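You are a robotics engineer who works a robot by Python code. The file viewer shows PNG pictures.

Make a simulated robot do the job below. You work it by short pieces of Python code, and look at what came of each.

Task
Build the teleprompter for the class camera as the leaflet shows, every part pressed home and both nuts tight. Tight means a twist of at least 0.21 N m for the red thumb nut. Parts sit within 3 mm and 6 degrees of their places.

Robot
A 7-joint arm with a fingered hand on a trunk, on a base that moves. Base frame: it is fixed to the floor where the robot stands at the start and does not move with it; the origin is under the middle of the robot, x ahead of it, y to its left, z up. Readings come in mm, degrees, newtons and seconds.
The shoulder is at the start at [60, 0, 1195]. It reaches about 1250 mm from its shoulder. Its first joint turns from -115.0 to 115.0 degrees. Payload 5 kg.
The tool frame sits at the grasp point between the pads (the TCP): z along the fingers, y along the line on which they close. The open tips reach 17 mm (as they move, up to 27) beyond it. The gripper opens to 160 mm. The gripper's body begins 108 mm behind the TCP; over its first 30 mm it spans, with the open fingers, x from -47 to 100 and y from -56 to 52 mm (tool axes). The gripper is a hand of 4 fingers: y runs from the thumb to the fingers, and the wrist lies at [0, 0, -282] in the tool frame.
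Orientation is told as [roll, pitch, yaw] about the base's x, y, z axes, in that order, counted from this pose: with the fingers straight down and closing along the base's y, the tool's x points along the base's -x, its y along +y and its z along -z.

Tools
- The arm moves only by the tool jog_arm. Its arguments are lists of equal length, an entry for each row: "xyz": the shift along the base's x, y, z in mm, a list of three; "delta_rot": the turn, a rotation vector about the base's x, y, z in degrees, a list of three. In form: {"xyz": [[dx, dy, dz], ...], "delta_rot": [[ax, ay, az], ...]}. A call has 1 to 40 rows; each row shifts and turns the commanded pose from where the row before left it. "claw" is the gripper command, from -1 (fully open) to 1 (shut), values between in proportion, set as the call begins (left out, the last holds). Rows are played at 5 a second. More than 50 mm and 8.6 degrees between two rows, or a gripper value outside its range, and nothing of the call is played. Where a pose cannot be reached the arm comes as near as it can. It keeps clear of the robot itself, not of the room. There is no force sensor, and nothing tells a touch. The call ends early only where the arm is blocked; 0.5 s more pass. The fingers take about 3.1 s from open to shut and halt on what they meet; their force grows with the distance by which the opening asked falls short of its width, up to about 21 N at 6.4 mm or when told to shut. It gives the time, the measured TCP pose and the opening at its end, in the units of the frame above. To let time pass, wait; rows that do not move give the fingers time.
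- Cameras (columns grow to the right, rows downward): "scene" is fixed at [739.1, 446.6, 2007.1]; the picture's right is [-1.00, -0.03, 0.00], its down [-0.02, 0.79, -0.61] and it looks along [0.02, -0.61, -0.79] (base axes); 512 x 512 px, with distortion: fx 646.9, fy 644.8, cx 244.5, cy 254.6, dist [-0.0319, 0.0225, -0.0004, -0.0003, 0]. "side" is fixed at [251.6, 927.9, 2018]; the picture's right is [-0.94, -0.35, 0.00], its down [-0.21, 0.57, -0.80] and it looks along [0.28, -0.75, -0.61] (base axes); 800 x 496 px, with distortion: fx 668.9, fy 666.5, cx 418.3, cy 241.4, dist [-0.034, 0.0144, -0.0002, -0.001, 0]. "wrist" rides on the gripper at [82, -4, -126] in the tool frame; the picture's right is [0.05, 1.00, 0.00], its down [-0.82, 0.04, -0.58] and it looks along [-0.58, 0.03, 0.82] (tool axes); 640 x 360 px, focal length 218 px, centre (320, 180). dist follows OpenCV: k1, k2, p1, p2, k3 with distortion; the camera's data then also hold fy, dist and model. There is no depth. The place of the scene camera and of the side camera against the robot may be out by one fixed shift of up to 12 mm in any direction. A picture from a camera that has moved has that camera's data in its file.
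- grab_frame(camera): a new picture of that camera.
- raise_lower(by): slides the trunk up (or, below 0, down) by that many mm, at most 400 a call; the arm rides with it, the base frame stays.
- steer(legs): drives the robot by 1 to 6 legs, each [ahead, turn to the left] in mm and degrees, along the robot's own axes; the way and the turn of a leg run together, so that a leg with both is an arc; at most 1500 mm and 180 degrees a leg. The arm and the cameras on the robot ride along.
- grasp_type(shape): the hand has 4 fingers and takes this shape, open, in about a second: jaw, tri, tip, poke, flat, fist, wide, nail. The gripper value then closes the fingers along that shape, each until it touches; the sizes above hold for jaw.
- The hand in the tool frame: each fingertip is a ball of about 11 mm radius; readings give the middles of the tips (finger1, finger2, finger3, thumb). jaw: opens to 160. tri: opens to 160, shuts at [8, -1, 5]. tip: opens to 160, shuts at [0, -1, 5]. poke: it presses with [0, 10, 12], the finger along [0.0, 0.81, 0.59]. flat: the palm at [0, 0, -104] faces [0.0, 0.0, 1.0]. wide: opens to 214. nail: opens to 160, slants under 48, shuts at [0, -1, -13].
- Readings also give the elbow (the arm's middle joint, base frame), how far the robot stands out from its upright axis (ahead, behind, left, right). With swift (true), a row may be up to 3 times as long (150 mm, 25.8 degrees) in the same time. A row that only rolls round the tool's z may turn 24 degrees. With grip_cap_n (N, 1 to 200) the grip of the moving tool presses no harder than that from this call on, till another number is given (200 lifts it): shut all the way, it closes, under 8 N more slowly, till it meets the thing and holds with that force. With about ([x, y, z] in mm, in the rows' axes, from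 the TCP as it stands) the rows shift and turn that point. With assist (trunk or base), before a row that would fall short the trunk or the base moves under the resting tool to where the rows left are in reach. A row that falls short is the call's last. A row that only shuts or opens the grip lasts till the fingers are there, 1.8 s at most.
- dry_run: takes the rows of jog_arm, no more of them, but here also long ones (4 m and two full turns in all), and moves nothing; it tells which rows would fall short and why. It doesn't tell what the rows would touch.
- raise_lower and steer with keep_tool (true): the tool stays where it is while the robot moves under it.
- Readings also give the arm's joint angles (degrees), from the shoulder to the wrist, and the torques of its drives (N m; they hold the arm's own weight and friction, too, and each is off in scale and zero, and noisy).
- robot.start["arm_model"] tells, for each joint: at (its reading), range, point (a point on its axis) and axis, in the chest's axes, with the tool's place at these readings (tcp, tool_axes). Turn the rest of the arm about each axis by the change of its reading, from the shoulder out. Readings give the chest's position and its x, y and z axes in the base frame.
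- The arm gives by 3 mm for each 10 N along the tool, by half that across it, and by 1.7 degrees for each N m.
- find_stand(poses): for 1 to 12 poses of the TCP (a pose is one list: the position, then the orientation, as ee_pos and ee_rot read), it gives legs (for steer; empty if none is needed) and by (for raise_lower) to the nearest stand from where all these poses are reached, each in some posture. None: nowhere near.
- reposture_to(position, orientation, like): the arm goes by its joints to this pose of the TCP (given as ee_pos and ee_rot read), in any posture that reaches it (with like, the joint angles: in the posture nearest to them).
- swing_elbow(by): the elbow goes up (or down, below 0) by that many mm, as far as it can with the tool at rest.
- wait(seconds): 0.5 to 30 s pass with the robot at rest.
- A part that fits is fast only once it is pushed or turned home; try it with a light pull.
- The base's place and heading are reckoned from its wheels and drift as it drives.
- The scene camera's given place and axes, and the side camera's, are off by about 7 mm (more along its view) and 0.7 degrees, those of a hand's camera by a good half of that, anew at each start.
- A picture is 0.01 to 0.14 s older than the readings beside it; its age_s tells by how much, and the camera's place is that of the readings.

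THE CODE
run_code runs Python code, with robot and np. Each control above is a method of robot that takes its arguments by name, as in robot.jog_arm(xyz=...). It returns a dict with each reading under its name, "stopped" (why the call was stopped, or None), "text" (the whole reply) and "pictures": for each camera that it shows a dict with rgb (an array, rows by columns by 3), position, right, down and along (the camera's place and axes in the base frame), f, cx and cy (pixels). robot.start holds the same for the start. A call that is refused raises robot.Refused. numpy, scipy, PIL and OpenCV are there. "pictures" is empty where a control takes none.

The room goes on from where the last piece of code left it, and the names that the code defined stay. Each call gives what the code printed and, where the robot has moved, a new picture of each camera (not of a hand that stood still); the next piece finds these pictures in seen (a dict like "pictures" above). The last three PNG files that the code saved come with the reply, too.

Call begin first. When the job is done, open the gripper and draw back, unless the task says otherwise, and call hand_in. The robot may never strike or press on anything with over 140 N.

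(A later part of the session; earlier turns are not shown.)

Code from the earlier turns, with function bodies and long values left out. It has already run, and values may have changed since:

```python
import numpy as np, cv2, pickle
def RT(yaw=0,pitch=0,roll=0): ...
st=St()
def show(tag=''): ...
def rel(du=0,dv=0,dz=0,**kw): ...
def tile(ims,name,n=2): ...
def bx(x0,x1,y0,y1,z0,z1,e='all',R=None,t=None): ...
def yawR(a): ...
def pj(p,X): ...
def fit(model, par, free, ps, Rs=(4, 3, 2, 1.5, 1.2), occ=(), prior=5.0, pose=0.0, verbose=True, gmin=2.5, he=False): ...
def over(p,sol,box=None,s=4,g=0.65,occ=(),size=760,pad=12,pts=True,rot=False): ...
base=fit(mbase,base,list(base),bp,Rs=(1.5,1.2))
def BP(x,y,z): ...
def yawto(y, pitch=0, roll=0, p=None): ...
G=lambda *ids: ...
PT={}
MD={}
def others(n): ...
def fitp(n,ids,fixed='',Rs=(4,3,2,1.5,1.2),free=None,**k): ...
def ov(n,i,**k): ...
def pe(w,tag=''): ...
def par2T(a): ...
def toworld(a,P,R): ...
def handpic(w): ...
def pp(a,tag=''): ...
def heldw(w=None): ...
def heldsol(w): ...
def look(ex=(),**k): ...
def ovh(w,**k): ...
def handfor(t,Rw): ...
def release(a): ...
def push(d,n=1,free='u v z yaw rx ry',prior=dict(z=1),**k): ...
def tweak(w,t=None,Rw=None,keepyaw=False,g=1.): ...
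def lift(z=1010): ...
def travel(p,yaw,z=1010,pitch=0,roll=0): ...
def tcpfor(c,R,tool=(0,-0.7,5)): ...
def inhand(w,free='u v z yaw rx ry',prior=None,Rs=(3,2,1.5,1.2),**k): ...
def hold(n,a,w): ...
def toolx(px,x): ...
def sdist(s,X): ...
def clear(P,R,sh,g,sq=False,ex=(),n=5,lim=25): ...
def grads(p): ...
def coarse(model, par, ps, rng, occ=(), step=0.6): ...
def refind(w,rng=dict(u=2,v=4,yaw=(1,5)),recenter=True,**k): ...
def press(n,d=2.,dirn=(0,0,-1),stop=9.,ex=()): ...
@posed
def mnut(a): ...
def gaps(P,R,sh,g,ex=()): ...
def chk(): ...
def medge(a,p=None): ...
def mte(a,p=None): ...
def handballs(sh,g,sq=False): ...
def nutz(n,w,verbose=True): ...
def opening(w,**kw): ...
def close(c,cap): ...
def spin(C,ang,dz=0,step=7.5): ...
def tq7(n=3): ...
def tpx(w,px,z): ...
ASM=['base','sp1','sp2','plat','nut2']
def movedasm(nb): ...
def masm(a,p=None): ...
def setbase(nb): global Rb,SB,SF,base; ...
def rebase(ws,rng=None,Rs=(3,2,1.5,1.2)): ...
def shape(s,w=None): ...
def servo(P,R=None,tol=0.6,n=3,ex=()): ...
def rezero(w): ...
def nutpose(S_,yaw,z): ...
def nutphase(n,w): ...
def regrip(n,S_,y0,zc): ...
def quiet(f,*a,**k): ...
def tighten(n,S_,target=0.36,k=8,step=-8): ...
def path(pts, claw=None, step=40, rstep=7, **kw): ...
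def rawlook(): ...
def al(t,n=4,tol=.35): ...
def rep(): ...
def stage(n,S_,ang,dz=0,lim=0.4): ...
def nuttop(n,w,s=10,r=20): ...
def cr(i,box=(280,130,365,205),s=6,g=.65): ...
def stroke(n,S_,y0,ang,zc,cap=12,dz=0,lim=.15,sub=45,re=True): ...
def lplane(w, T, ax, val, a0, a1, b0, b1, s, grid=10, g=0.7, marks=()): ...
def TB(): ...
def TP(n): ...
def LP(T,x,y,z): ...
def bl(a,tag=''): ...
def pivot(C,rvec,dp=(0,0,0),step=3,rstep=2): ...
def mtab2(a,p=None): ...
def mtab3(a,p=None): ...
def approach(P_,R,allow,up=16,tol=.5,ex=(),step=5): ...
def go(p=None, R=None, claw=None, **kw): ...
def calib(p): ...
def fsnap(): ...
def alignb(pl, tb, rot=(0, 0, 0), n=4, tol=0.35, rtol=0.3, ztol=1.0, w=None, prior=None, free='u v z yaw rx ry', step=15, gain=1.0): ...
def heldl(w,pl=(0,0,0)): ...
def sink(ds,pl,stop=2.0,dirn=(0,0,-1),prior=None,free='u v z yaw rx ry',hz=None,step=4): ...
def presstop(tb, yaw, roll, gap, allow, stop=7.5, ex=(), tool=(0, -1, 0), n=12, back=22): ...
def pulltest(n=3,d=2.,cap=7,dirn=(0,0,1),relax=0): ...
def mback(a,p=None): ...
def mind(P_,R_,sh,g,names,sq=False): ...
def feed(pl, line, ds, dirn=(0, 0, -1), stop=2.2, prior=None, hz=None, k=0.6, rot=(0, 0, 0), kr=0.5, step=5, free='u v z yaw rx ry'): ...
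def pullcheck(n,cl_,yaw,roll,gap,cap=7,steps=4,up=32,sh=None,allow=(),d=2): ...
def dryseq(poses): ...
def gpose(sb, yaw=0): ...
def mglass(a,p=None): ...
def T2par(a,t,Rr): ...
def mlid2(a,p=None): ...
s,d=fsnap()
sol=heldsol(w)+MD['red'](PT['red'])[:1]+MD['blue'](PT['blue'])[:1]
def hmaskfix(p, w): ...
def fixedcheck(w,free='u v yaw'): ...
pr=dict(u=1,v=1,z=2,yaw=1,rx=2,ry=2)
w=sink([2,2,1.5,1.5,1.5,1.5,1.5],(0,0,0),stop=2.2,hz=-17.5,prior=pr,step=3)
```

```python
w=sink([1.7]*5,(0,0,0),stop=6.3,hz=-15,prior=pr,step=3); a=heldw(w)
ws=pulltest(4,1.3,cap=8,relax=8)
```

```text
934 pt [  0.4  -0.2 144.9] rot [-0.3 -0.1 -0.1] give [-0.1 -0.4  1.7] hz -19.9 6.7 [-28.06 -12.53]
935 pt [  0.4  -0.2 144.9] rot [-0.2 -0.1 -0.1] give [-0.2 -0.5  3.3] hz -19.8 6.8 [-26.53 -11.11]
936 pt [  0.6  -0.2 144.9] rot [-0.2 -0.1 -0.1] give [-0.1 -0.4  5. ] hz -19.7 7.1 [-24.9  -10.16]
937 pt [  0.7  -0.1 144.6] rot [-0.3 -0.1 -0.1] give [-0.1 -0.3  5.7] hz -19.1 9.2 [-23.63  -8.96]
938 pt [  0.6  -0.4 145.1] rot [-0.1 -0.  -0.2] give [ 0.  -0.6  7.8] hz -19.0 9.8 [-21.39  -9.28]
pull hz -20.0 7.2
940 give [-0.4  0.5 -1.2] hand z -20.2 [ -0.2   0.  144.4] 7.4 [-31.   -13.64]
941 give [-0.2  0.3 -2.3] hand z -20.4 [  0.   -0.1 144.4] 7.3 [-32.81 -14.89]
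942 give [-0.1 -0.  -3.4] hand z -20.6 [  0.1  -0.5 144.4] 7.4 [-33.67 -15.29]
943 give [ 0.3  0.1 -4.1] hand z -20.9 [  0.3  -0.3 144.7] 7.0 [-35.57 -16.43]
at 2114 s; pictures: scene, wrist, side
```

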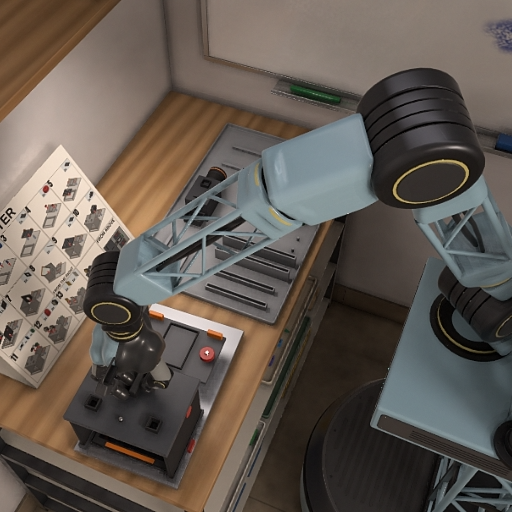

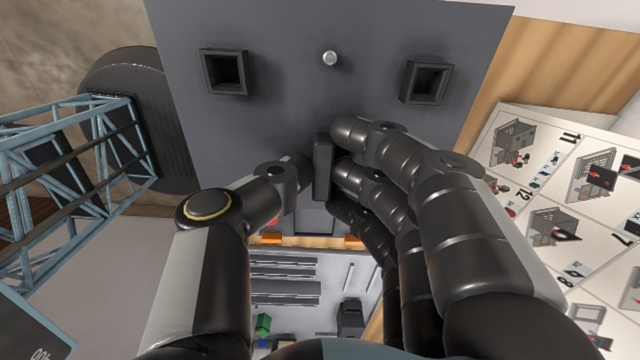

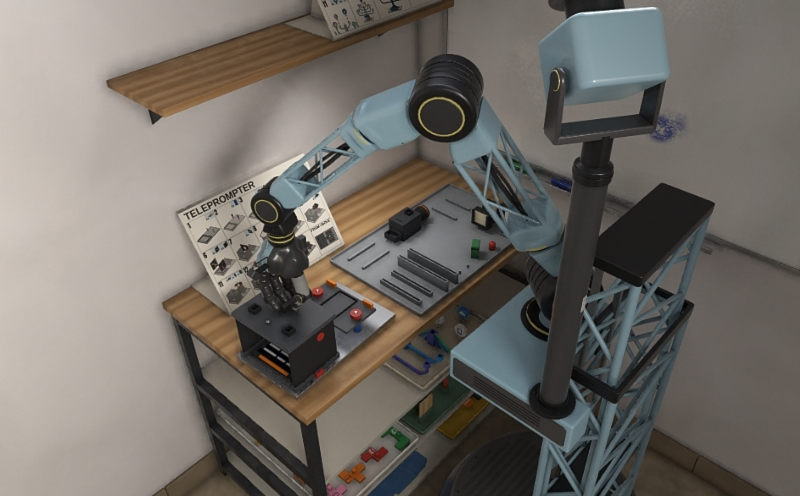

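```python
go(st.cp+[0,0,-4],step=3); opening(30,grip_cap_n=200); release(a); st.allow={'lid'}; rel(dz=30,step=8); st.allow=set(); ASM.append('lid')
opening(130); go(BP(0,-90,230)); g1=look(['lid']); yawto(base['yaw'],0,0,BP(30,-60,230)); g2=look(['lid']); yawto(base['yaw']-180,0,0,BP(-30,-60,230)); g3=look(['lid'])
fitp('lid',[g['id'] for g in (g1,g2,g3)],free='u v z yaw rx ry'); bl(PT['lid'])
yawto(-180,0,0,[1000,-100,1010]); go([1000,-270,920]); c1=look(); 
r=dryseq([(np.array([1036,-278,920.]),RT(-225)),(np.array([1036,-278,920.]),RT(-268)),(np.array([1036,-278,830.]),RT(-268))])
print(MD['cam'](PT['cam']))
```

```text
lid fit n=459 med|e|=0.22 in=0.69: u 889.18(0.05), v 309.15(0.07), z 938.96(0.11), yaw 3.44(0.05), rx -0.36(0.13), ry 0.05(0.09)
 local [  0.12  -0.05 144.42] rot [-0.36  0.07 -0.05]
every row is in reach
fingertips at the last pose, as now bent (base frame): [[775.0, -646.0, 827.0], [785.0, -618.0, 827.0], [795.0, -589.0, 828.0], [929.0, -670.0, 832.0]]
[{'k': 'b', 'lo': array([-28.9 , -42.31,   0.  ]), 'hi': array([28.9 , 42.31, 60.49]), 'e': 'all', 'R': array([[-1.  ,  0.03,  0.  ],
       [-0.03, -1.  ,  0.  ],
       [ 0.  ,  0.  ,  1.  ]]), 't': array([1036.24, -269.86,  786.18])}, {'k': 'b', 'lo': array([-10.09,   8.05,  60.49]), 'hi': array([10.09, 28.22, 69.51]), 'e': 'all', 'R': array([[-1.  ,  0.03,  0.  ],
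       [-0.03, -1.  ,  0.  ],
       [ 0.  ,  0.  ,  1.  ]]), 't': array([1036.24, -269.86,  786.18])}, {'k': 'b', 'lo': array([-13.21, -29.95,  60.39]), 'hi': array([ 13.21, -26.04,  60.49]), 'e': 't', 'R': array([[-1.  ,  0.03,  0.  ],
       [-0.03, -1.  ,  0.  ],
       [ 0.  ,  0.  ,  1.  ]]), 't': array([1036.24, -269.86,  786.18]), 'ghost': 1}, {'k': 'b', 'lo': array([-22.27, -70.79,   8.02]), 'hi': array([ 22.27, -42.31,  26.99]), 'e': 'all', 'R': array([[-1.  ,  0.03,  0.  ],
       [-0.03, -1.  ,  0.  ],
       [ 0.  ,  0.  ,  1.  ]]), 't': array([1036.24, -269.86,  786.18])}, {'k': 'c', 'c': array([0., 0.]), 'r': 22.397051914208337, 'z0': 42.31090481965541, 'z1': 80.00000000006742, 'e': 'v', 'R': array([[-1.  ,  0.  ,  0.03],
       [-0.03, -0.  , -1.  ],
       [ 0.  , -1.  ,  0.  ]]), 't': array([1036.24, -269.86,  815.49])}, {'k': 'c', 'c': array([0., 0.]), 'r': 23.252019432261456, 'z0': 80.00000000006742, 'z1': 91.9396637944341, 'e': 'tv', 'R': array([[-1.  ,  0.  ,  0.03],
       [-0.03, -0.  , -1.  ],
       [ 0.  , -1.  ,  0.  ]]), 't': array([1036.24, -269.86,  815.49])}]
at 2138 s; pictures: scene, wrist, side
```

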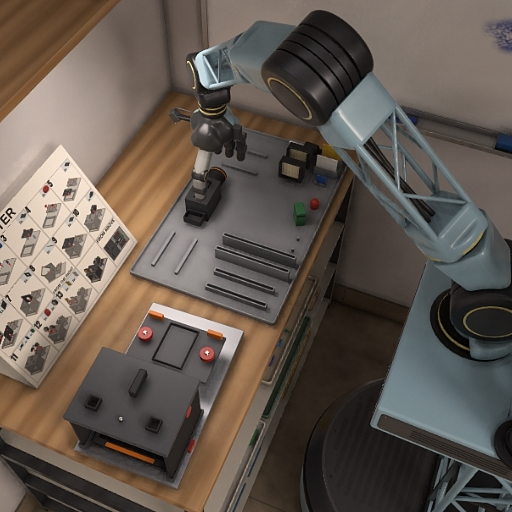

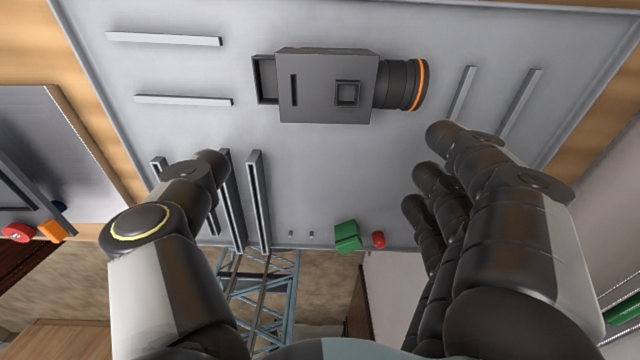

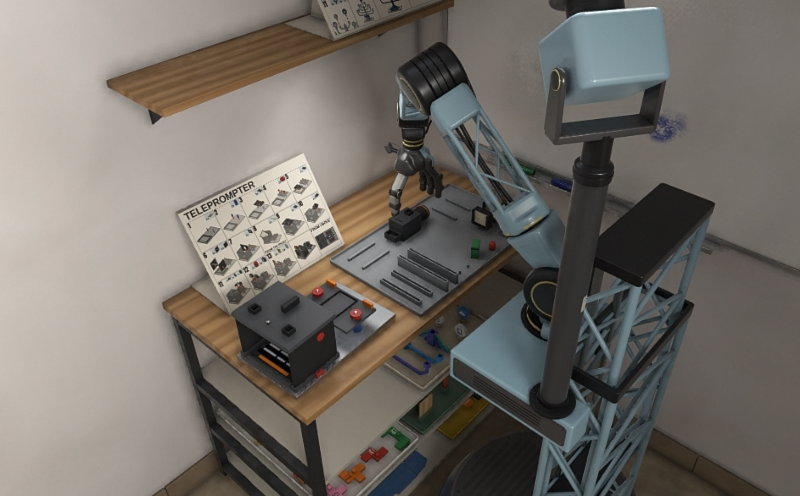

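```python
PT['lid'].update(rx=0,ry=0); PT['cam'].update(rx=0,ry=0)
go([975,-270,880]); c2=look(); yawto(-90,0,0,[1036,-270,900]); go([1036,-290,885]); c3=look(); go([1036,-220,885]); c3b=look(); yawto(-268.2,0,0,[1036,-278,900]); c4=look(); show()
ids=[c['id'] for c in (c1,c2,c3,c3b,c4)]
fitp('cam',ids,free='u v z yaw w l h sw sy sh bw b0 bz0 bz1 lr2 l2 lz',Rs=(2,1.5,1.2))
T=TP('cam'); a=PT['cam']
tile([lplane(c2,T,2,a['h'],-32,32,-45,-10,11,2),lplane(c2,T,2,a['h']+a['sh'],-16,16,2,34,12,2),lplane(c2,T,2,a['bz1'],-28,28,-76,-38,11,2),lplane(c3,T,2,a['bz1'],-28,28,-76,-38,11,2)],'a.png',n=2)
tile([ov('cam',c,size=520) for c in (c2,c3b,c4)],'b.png',n=3)
```

```text
p [1037.63 -276.21  906.1 ] ypr [91.9 -0.4 -0.3] err [1.63 1.79 6.1 ] gap 130.5 q [-19.1  51.6 -57.2  96.4  49.7  60.7 122.7] tq [ -1.51 -37.85 -12.21 -10.25  -0.59   0.66  -0.26]
cam fit n=1066 med|e|=0.13 in=0.83: u 1036.26(0.02), v -269.93(0.04), z 785.74(0.80), yaw 181.86(0.03), w 28.93(0.03), l 42.16(0.05), h 61.06(0.81), sw 10.18(0.05), sy 17.95(0.09), sh 9.20(0.29), bw 22.20(0.07), b0 -70.89(0.10), bz0 8.45(1.00), bz1 27.25(0.84), lr2 23.50(0.13), l2 91.84(0.11), lz 29.54(0.84)
at 2152 s; pictures: scene, wrist, side, a.png, b.png
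```

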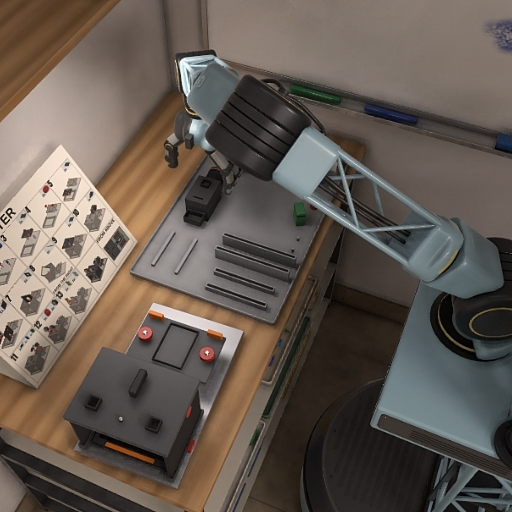

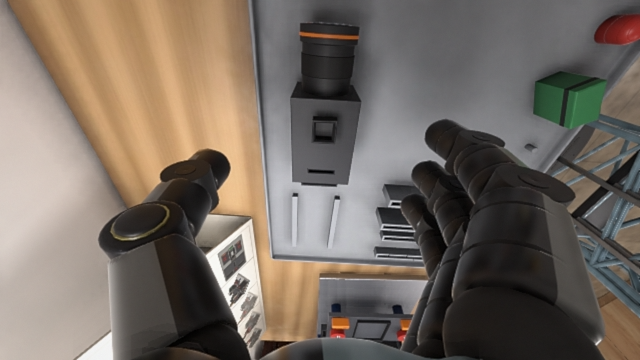

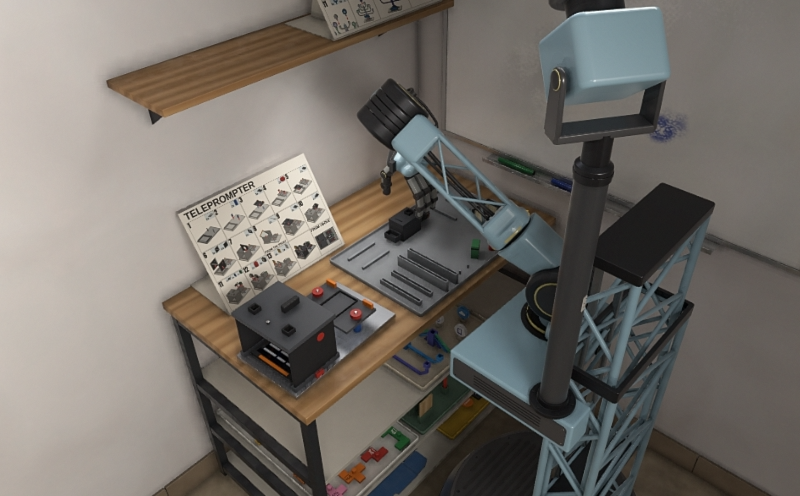

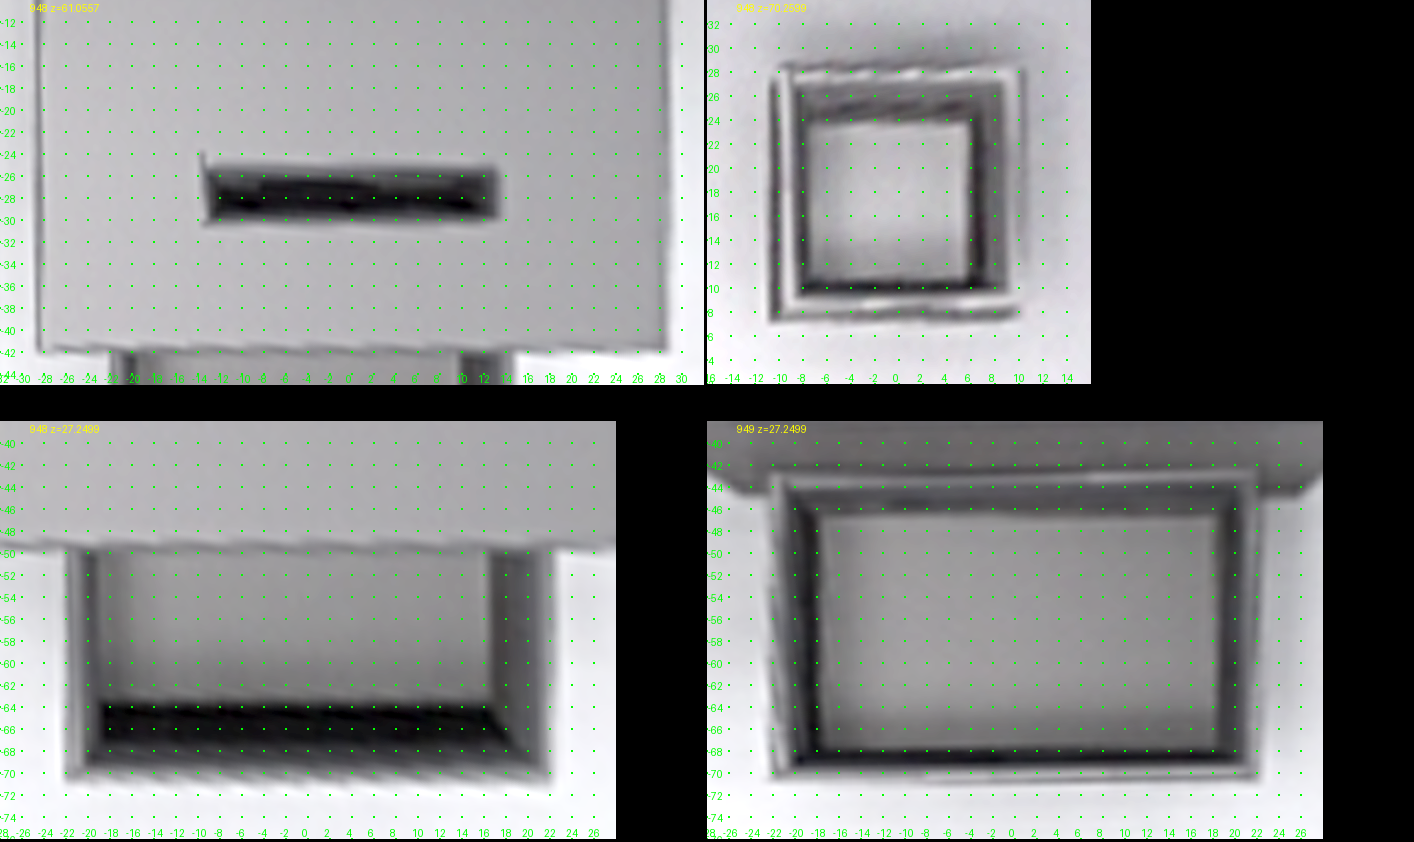

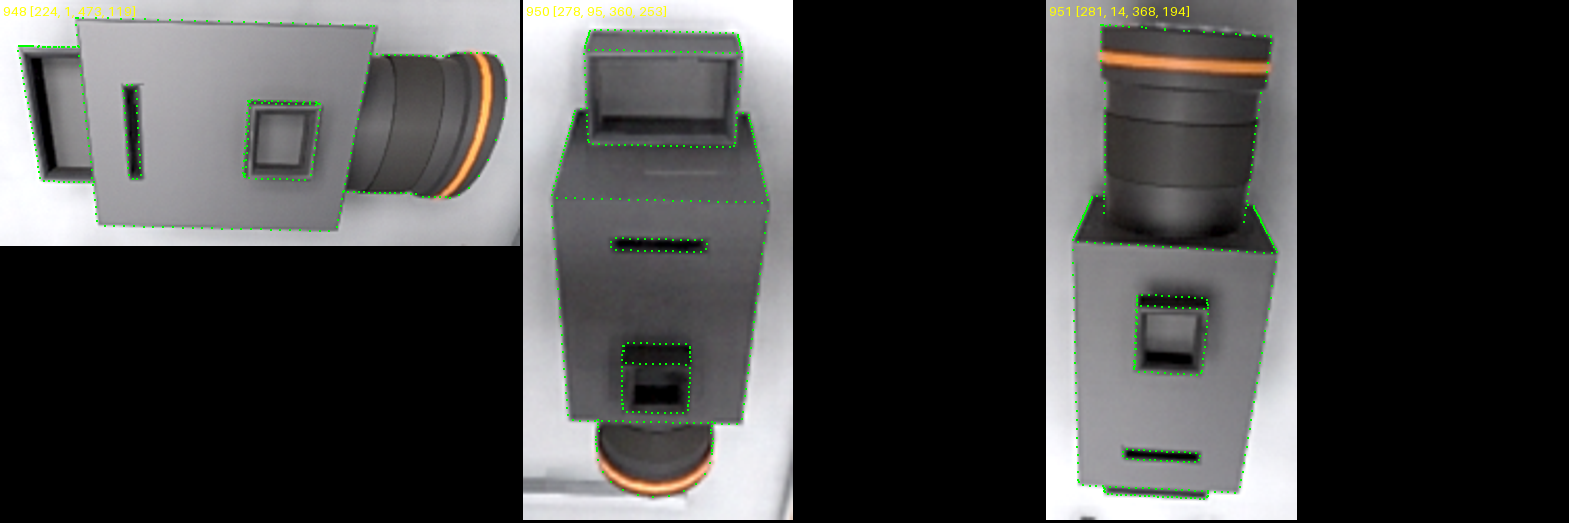

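```python
PT['cam'].update(cy=-27.7,ct=2.6,cw=13.4); T=TP('cam'); opening(72); R=RT(PT['cam']['yaw']-90-360,0,1.5); P_=tcpfor(LP(T,0,5,42),R); clear(P_,R,'jaw',72)
st.yaw=PT['cam']['yaw']-450
w=approach(P_,R,['cam'],up=38)
close(0,8); close(0,200); w=look(['cam']); print(st.gap,st.tips); fitp('cam',[w['id']],free='u v yaw rx ry',prior=2.)
hold('cam',PT['cam'],w); e0=w['P']-st.cp
for dz in (6,12):
    go(st.cp+[0,0,dz],step=4); w=look(); inhand(w,prior=dict(z=2),verbose=False); pp(st.h,str((w['P']-st.cp-e0).round(1))+' %.1f'%st.gap)
tile([ovh(w,size=700)],'a.png')
```

```text
clear: cam/thumb-tip 7.1, rim/thumb-tip 22.7
  servo 952 [ -1.19   1.44 -34.23] [-0.44  1.86 -0.12]
  servo 953 [ 0.38  0.78 -0.55] [ 0.08  0.19 -0.16]
  servo 954 [ 0.16  0.13 -0.31] [-0.29 -0.01  0.35]
 956 P [1035.84 -275.5   833.55] ypr [91.49 -0.24  1.52] P-cp [0.9  0.78 5.73] read-P [0.72 1.13 0.05] gap 71.3
miss [ 0.01  0.56 -0.8 ]
52.8 [[ 29.9  35.6   6.4]
 [ -0.2  36.4   6.1]
 [-29.7  36.2   5.2]
 [  0.3 -38.7   3.9]]
cam fit n=153 med|e|=0.22 in=0.71: u 1035.58(0.17), v -270.23(0.14), yaw 181.71(0.10), rx -0.17(0.15), ry 0.08(0.18)
in hand u 5.11 v -1.56 z -47.07 yaw 90.25 rx -1.44 ry 0.42
[ 0.4  0.2 -1.3] 52.7 u 5.42 v -1.68 z -47.55 yaw 90.26 rx -1.65 ry 0.14
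[ 0.  -0.1 -0.8] 52.6 u 5.38 v -1.67 z -47.51 yaw 90.25 rx -1.65 ry 0.19
at 2168 s; pictures: scene, wrist, side, a.png
```

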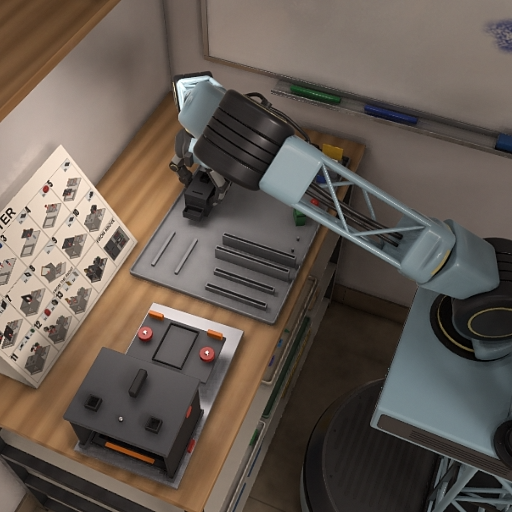

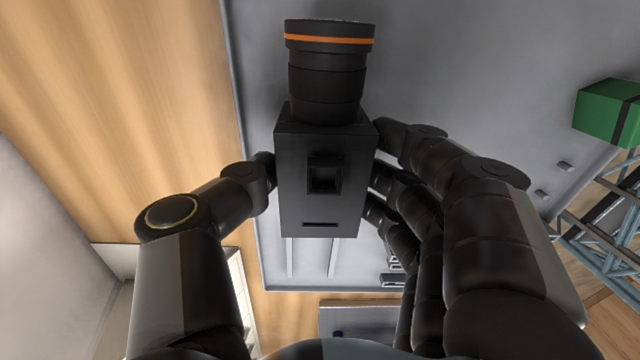

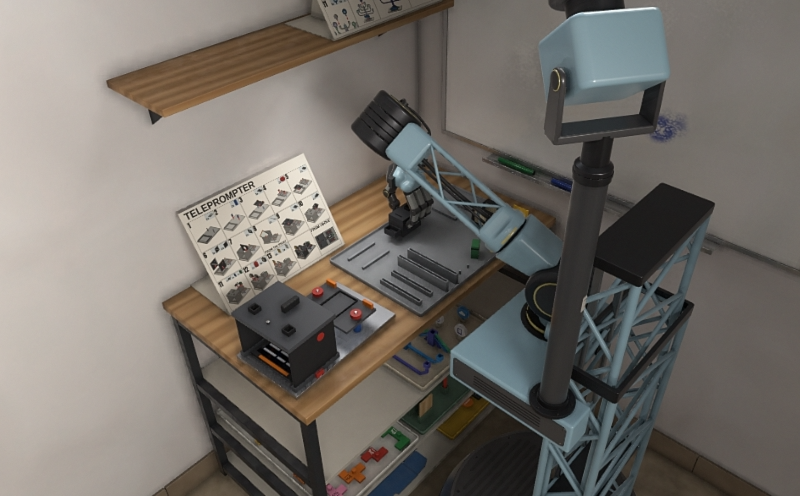

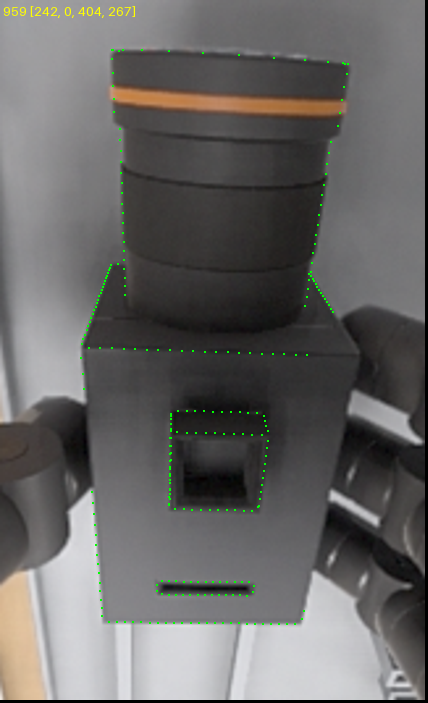

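```python
pl_=fit(MD['plat'],PT['plat'],'u v z yaw pw p0 p1 ph',G(573,652,781,782,944,945,946),occ=others('plat'),Rs=(2,1.5,1.2)); l,r=bl(pl_); PT['plat']=pl_
pc=par2T(pl_)[0]+par2T(pl_)[1]@[0,(pl_['p0']+pl_['p1'])/2,0]; PC=TB()[1].T@(pc-TB()[0]); print(PC)
go(st.cp+[0,0,80],step=15); st.allow=set(); go([1000,-220,935],step=25); yawto(base['yaw']-90,0,1.6,[960,-120,935]); chk()
go(BP(0,-230,135),step=25); pr=dict(u=.6,v=.6,z=.6,yaw=.6,rx=1,ry=1)
w=look(); inhand(w,prior=pr); print(heldl(w))
w=alignb((0,0,0),(PC[0],PC[1]-6,PC[2]+18),rot=(0,0,r[2]),w=w,n=1,prior=pr,step=12)
w=alignb((0,0,0),(PC[0],PC[1],PC[2]+7),rot=(0,0,r[2]),w=w,n=4,prior=pr,step=6)
tile([over(w,heldsol(w)+MD['plat'](PT['plat']),g='auto',size=900,box=(200,0,450,260))],'a.png')
```

```text
fit n=1298 med|e|=0.18 in=0.79: u 899.57(0.04), v 139.17(0.06), z 839.36(0.10), yaw 2.98(0.04), pw 32.71(0.06), p0 -47.64(0.19), p1 46.37(0.11), ph 2.08(0.21)
 local [   0.15 -170.36   44.82] rot [ 0.    0.   -0.51]
[   0.14 -171.     44.82]
fit n=148 med|e|=0.21 in=0.70: u 5.35(0.15), v -1.93(0.21), z -47.11(0.15), yaw 90.13(0.11), rx -1.75(0.21), ry 0.09(0.15)
(array([   0.06, -238.33,   94.35]), array([-0.26,  0.52,  0.23]))
  ab 960 e [  0.09  61.33 -31.53] r [ 0.25 -0.52 -0.74] hz -47.1 52.9
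  ab 961 e [ 0.48 -1.85  2.9 ] r [ 0.36 -0.09 -0.05] hz -47.5 52.9
  ab 961 e [ 0.48  4.15 -8.1 ] r [ 0.36 -0.09 -0.05] hz -47.5 52.9
  ab 962 e [-0.15 -0.05 -1.09] r [-0.32 -0.32 -0.16] hz -47.2 52.9
  ab 963 e [-0.07  0.06  0.37] r [ 0.49 -0.48 -0.16] hz -47.7 48.7
  ab 964 e [ 0.03  0.   -0.32] r [ 0.5  -0.04 -0.04] hz -47.7 48.8
  ab 965 e [-0.24 -0.81  0.08] r [-0.   -0.32  0.03] hz -47.7 48.8
at 2186 s; pictures: scene, wrist, side, a.png
```

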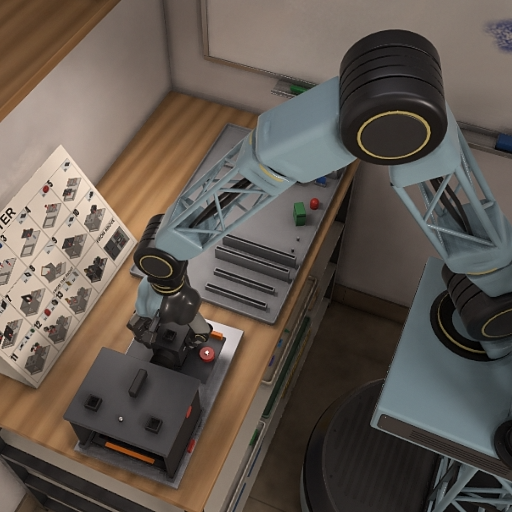

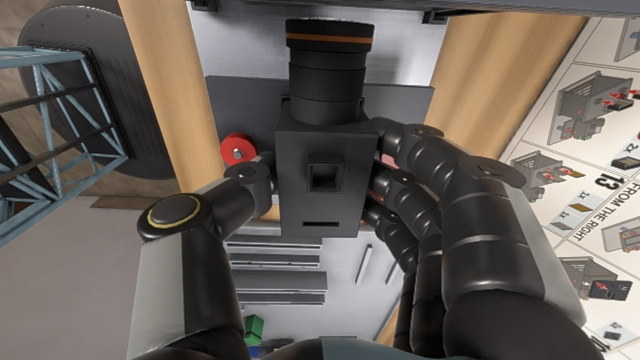

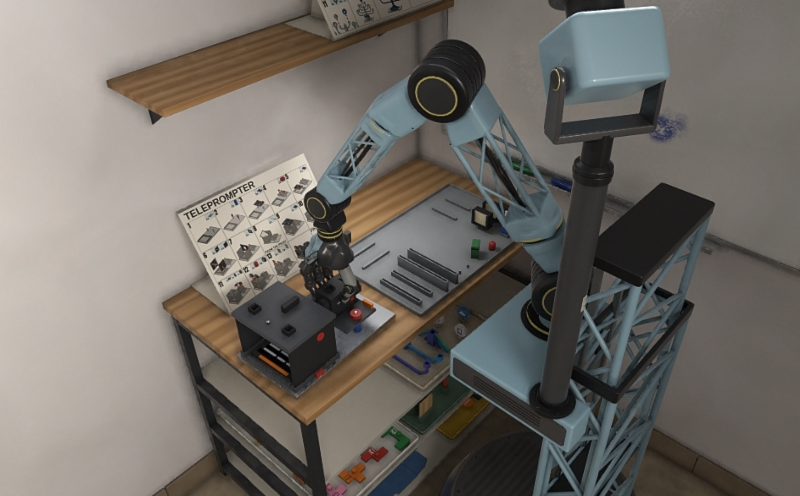

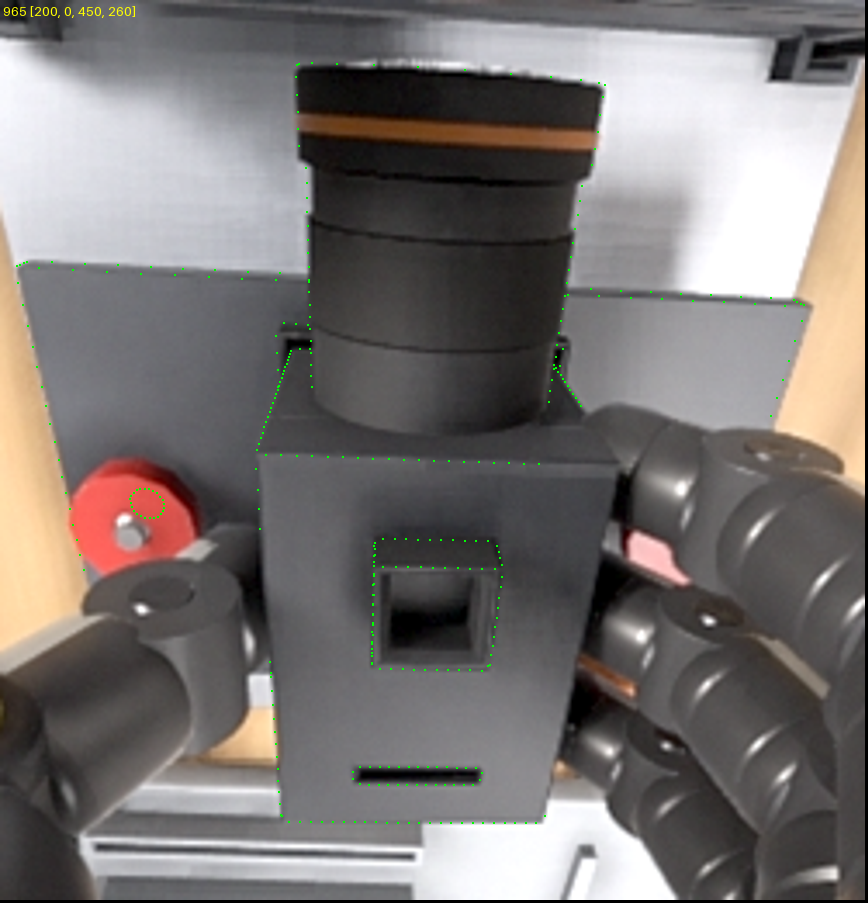

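```python
pr=dict(u=.6,v=.6,z=2,yaw=.6,rx=1.5,ry=1.5)
w=sink([2,1.5,1.5,1.5,1.5,1.5,1.5,1.5,1.5],(0,0,0),stop=5,hz=-44,prior=pr,step=3); a=heldw(w)
```

```text
966 pt [   0.9 -170.5   50.2] rot [-0.6 -0.3 -0.5] give [0.  0.2 0.9] hz -48.2 48.8 [-30.26 -11.19]
967 pt [   0.6 -170.3   49.4] rot [-0.8 -0.4 -0.4] give [-0.4  0.5  1.3] hz -47.9 48.8 [-28.89  -9.25]
968 pt [   1.1 -169.7   49.2] rot [-1.  -0.4 -0.3] give [0.2 1.1 2.3] hz -47.5 48.8 [-28.42  -8.86]
969 pt [   0.7 -169.6   47.5] rot [ 0.4  0.3 -0.4] give [0.3 0.2 2.2] hz -47.7 48.7 [-28.87  -9.6 ]
970 pt [   0.9 -169.8   47.3] rot [ 0.2  0.  -0.4] give [0.3 0.2 3.6] hz -47.7 48.7 [-27.9   -8.44]
971 pt [   0.9 -169.9   47.1] rot [ 0.1  0.  -0.5] give [0.3 0.2 4.8] hz -47.7 48.7 [-25.1   -7.16]
972 pt [   0.9 -169.9   47. ] rot [ 0.1 -0.  -0.5] give [0.3 0.2 6.2] hz -47.6 48.7 [-23.37  -6.7 ]
at 2192 s; pictures: scene, wrist, side
```

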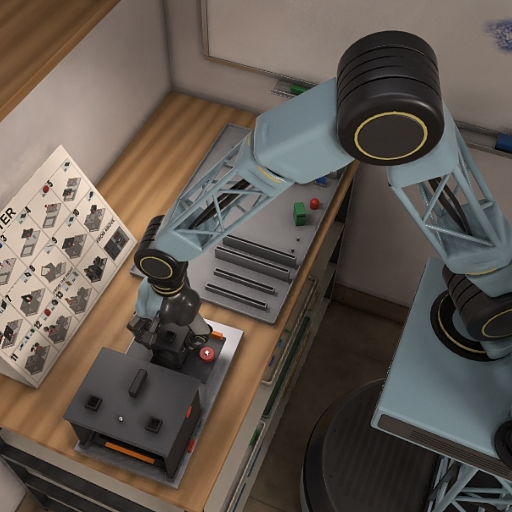

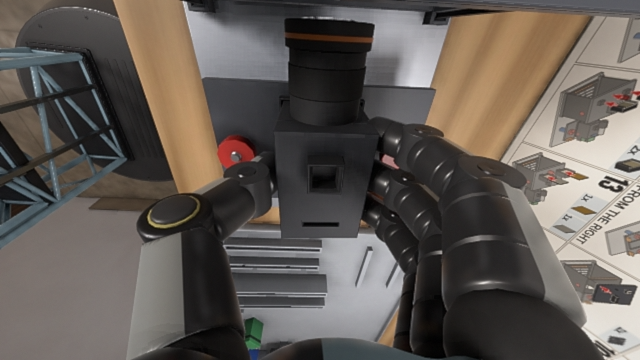

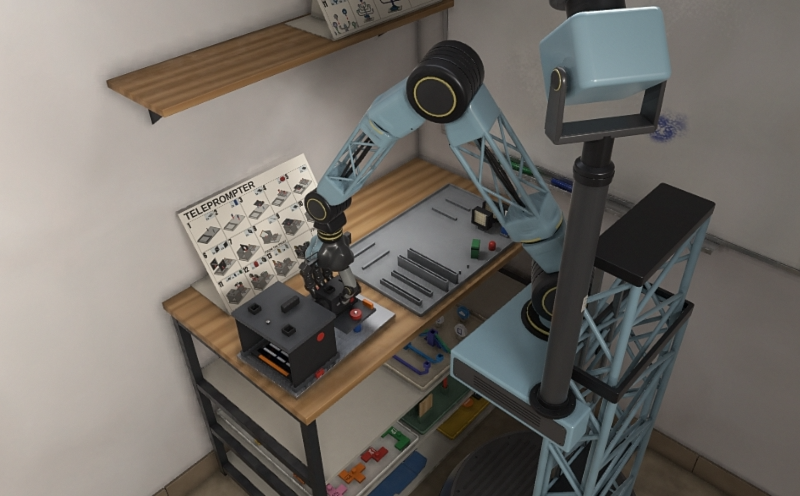

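```python
ws=pulltest(4,1.3,cap=9,relax=5.5)
```

```text
pull hz -48.1 49.2
974 give [ 0.3 -0.1 -0.8] hand z -48.3 [   0.2 -169.8   47.6] 48.8 [-29.8   -9.26]
975 give [ 0.3 -0.2 -2. ] hand z -48.6 [   0.2 -169.9   47.4] 48.8 [-31.5  -10.08]
976 give [ 0.2 -0.1 -3. ] hand z -49.1 [   0.1 -169.8   47.3] 48.7 [-32.43 -11.6 ]
977 give [ 0.7 -0.3 -2.4] hand z -50.0 [   0.5 -169.9   48.2] 48.4 [-34.05 -10.63]
at 2198 s; pictures: scene, wrist, side
```

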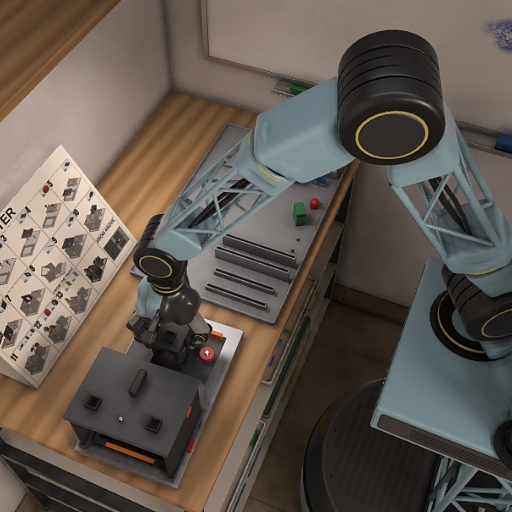

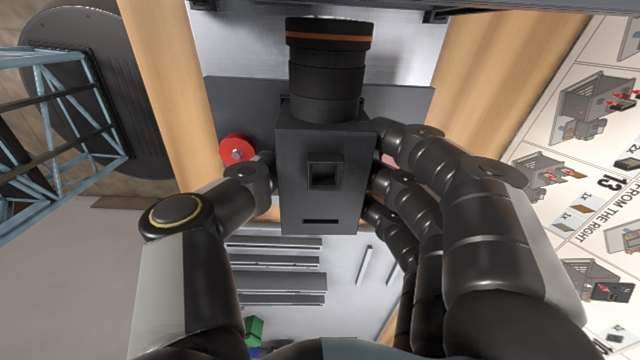

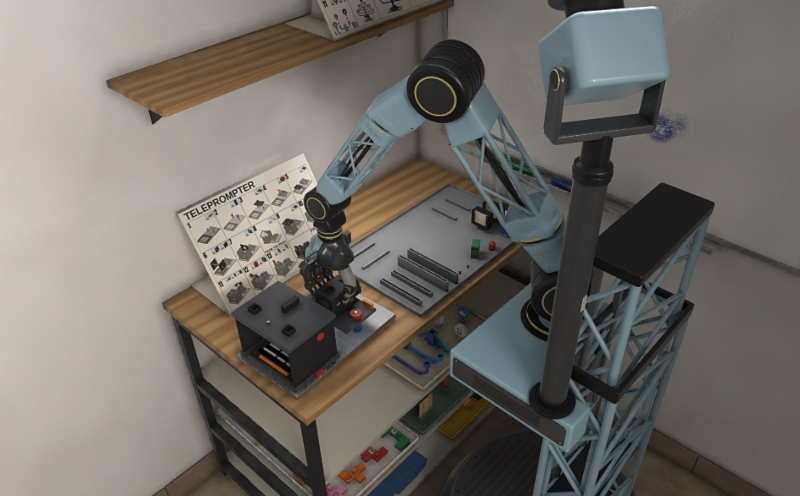

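```python
go(st.cp+[0,0,-3],step=3); opening(76,grip_cap_n=200); release(a); st.allow={'cam'}; rel(dz=45,step=8); st.allow=set(); ASM.append('cam')
quiet(presstop,(0,-180,47+61),-90,1.5,14,['cam'],stop=8.5,n=14,tool=(0,-1,0)) if False else None
print(mind(BP(0,-178,47+61+19.5),RT(base['yaw'],0,1.5),'jaw',44,['cam','lid']), mind(BP(0,-178,47+61+19.5),RT(base['yaw']-90,0,1.5),'jaw',22,['cam','lid']))
quiet(presstop,(0,-175,47+61),-90,1.5,22,['cam'],stop=8.5,n=14)
lift(990); opening(130); g1=look(['cam']); yawto(base['yaw'],0,0,BP(-30,-190,160)); g2=look(['cam']); yawto(base['yaw']-180,0,0,BP(40,-200,175)); g3=look(['cam'])
for n in ('cam','plat'): fitp(n,[g['id'] for g in (g1,g2,g3)],free='u v z yaw rx ry'+(' ph' if n=='plat' else ''),Rs=(2,1.5,1.2)); bl(PT[n])
tile([lplane(g2,TB(),0,-29,-250,-70,30,125,5,10),lplane(g3,TB(),0,29,-250,-70,30,125,5,10)],'a.png',n=1)
```

```text
{'cam': (np.float64(-6.0), 'f2-tip'), 'lid': (np.float64(39.2), 'f3-1')} {'cam': (np.float64(0.9), 'f1-tip'), 'lid': (np.float64(61.7), 'f1-1')}
982 P [901.01 134.18 922.25] give -0.3 tips [-0.1 22.2  5.8] [ -0.3 -24.4   3.1] tq [-29.01 -11.55]
983 P [900.77 134.3  921.62] give 0.7 tips [-0.1 22.2  5.8] [ -0.3 -24.4   3.1] tq [-26.58 -10.68]
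984 P [900.82 134.32 921.93] give 2.7 tips [-0.1 22.2  5.8] [  0.3 -23.2   3.9] tq [-25.42 -10.31]
985 P [900.82 134.37 922.28] give 4.8 tips [-0.1 22.2  5.8] [  0.3 -23.2   3.9] tq [-23.57  -9.37]
986 P [900.83 134.24 921.98] give 6.2 tips [-0.1 22.2  5.8] [  0.3 -23.2   3.9] tq [-21.51  -8.01]
987 P [900.57 134.27 921.8 ] give 7.7 tips [-0.1 22.2  5.8] [  0.3 -23.2   3.9] tq [-19.37  -6.45]
988 P [900.61 134.31 921.69] give 9.3 tips [-0.1 22.2  5.8] [  0.3 -23.2   3.9] tq [-18.5   -5.84]
cam fit n=655 med|e|=0.25 in=0.69: u 899.97(0.12), v 139.56(0.10), z 841.34(0.10), yaw 3.06(0.07), rx 0.17(0.11), ry -0.38(0.13)
 local [   0.57 -169.99   46.8 ] rot [ 0.15 -0.39 -0.42]
plat fit n=526 med|e|=0.16 in=0.74: u 899.59(0.06), v 139.24(0.06), z 839.46(0.15), yaw 3.04(0.05), rx 0.06(0.21), ry 0.01(0.11), ph 1.73(0.38)
 local [   0.17 -170.28   44.92] rot [ 0.06  0.01 -0.45]
at 2230 s; pictures: scene, wrist, side, a.png
```

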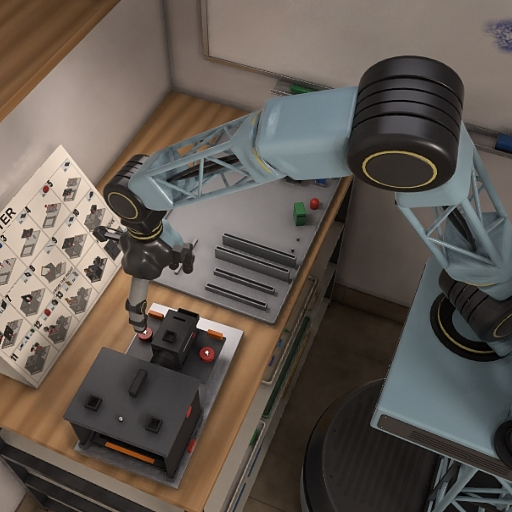

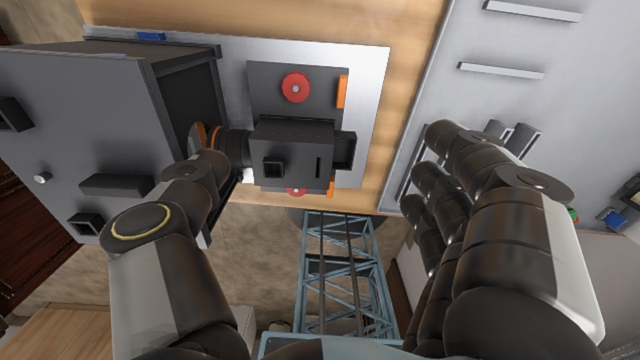

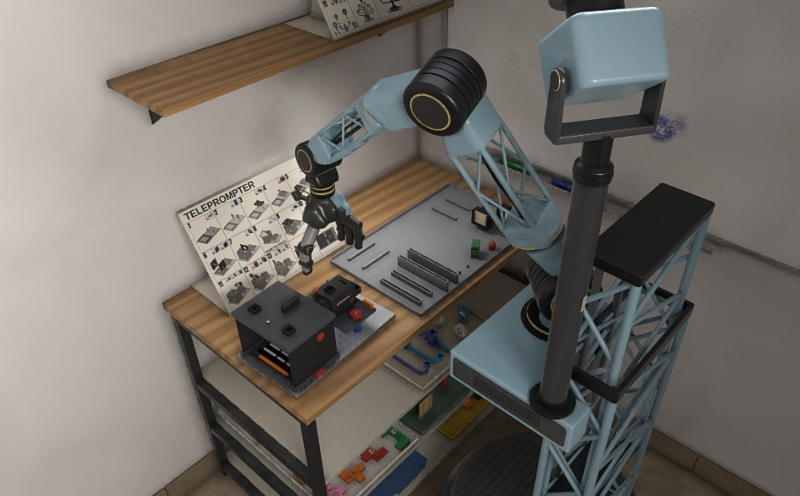

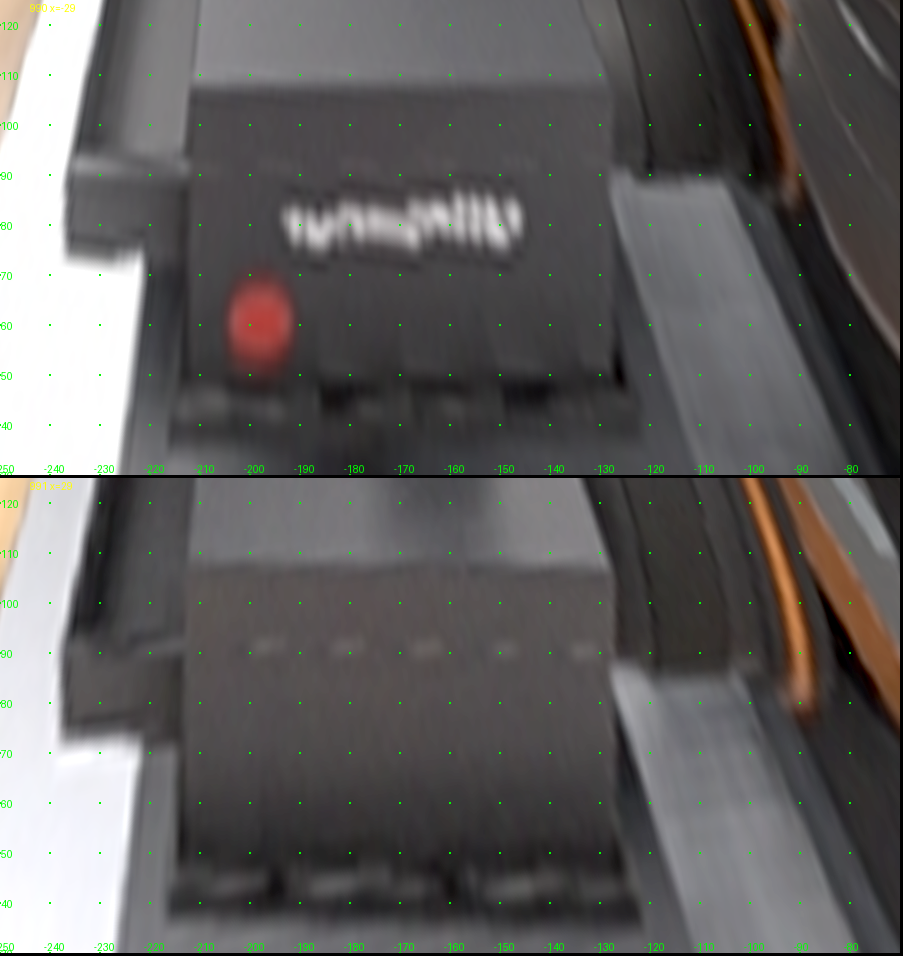

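```python
go(st.cp+[0,0,30]); PT['plat']['ph']=3.6
T=TP('cam'); R=RT(base['yaw']-90,0,1.5); opening(72); P_=tcpfor(LP(T,0,0,42),R); yawto(base['yaw']-90,0,1.5,P_+[0,0,50])
w=quiet(approach,P_,R,['cam'],up=38); close(0,8); close(0,200); w=look(['cam']); e0=w['P']-st.cp; print(st.tq[[1,3]],st.gap)
for i in range(5):
    go(st.cp+[0,0,1.1],step=3); w=look(['cam']); a=fit(MD['cam'],PT['cam'],'z',[w],Rs=(2,1.2),occ=others('cam'),verbose=False); print(w['P'],'give',(w['P']-st.cp-e0).round(1),'cam z %.1f'%(a['z']-base['z']),st.tq[[1,3]],st.gap,w['tp']-w['P'])
    if a['z']-PT['cam']['z']>2: break
```

```text
996 P [900.76 140.44 889.51] ypr [-86.41  -0.06   1.56] P-cp [ 1.01 -0.71  6.64] read-P [ 0.35 -0.27  0.79] gap 71.7
miss [-0.5  -0.97 -1.16]
[-29.83 -11.31] 52.6
[900.75 140.5  889.62] give [-0.  0. -1.] cam z 47.2 [-30.86 -11.81] 52.6 [-0.05 -0.39  0.48]
[900.76 140.49 889.73] give [ 0.  0. -2.] cam z 47.1 [-31.99 -12.84] 52.5 [ 0.03 -0.34  0.57]
[900.99 140.46 889.86] give [ 0.2 -0.  -3. ] cam z 47.0 [-34.31 -13.98] 52.1 [ 0.68 -0.61  0.14]
[901.09 140.46 890.16] give [ 0.3 -0.  -3.8] cam z 47.1 [-35.77 -15.67] 52.1 [ 0.67 -0.57  0.04]
[900.91 140.41 890.21] give [ 0.1 -0.1 -4.8] cam z 47.2 [-35.72 -13.75] 51.7 [ 0.67 -0.6   0.09]
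at 2250 s; pictures: scene, wrist, side
```

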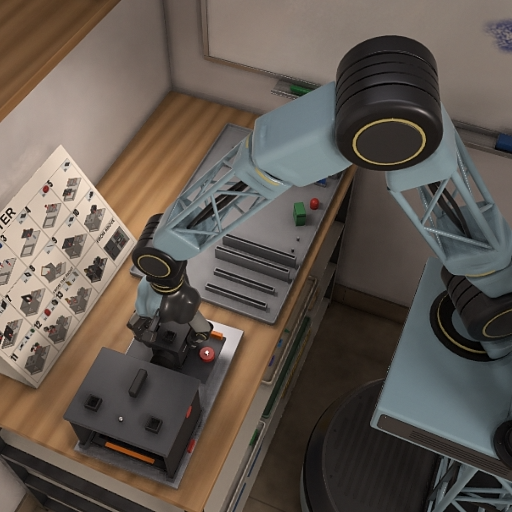

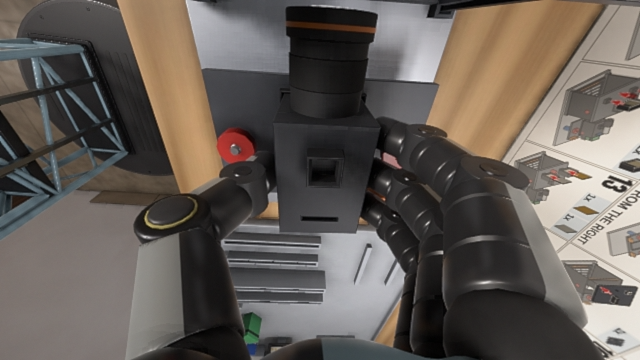

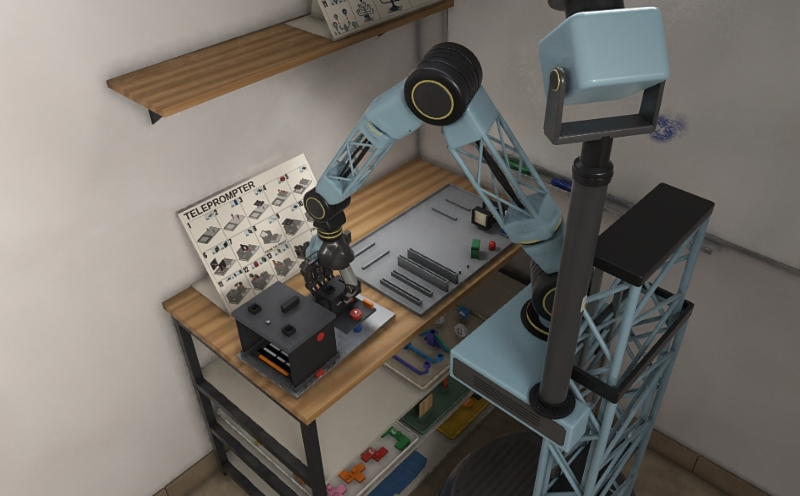

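```python
go(st.cp+[0,0,-5],step=3); opening(76,grip_cap_n=200); st.allow={'cam'}; rel(dz=45,step=8); st.allow=set(); PT['cam'].update(rx=0,ry=0)
lift(1010); shape('tip',52)
def mbat(a,p=None):
    t,Rr=par2T(a); k=dict(R=Rr,t=t)
    return [bx(-a['w'],a['w'],-a['l'],a['l'],0,a['h'],**k),bx(-a['w']-.02,a['w']+.02,-a['l']-.02,a['l']+.02,a['s0'],a['s1'],e='tb',**k)]
PT['bat'].update(rx=0,ry=0,s0=34,s1=38); MD['bat']=mbat
yawto(-150,0,0,[810,-320,1000]); go([810,-320,885]); c1=look(); yawto(-60,0,0,[815,-335,885]); c2=look(); yawto(31.5,0,0,[810,-320,885]); c3=look()
ids=[c['id'] for c in (c1,c2,c3)]
T=TP('bat'); a=PT['bat']
fitp('bat',ids,free='u v yaw w l h s0 s1',Rs=(3,2,1.5,1.2))
tile([ov('bat',c,size=500,pad=14) for c in (c1,c2,c3)],'b.png',n=3)
```

```text
bat fit n=216 med|e|=0.13 in=0.86: u 803.53(0.06), v -322.87(0.07), yaw -58.31(0.27), w 18.85(0.07), l 10.96(0.08), h 43.96(0.27), s0 32.35(0.37), s1 37.37(0.36)
at 2271 s; pictures: scene, wrist, side, b.png
```

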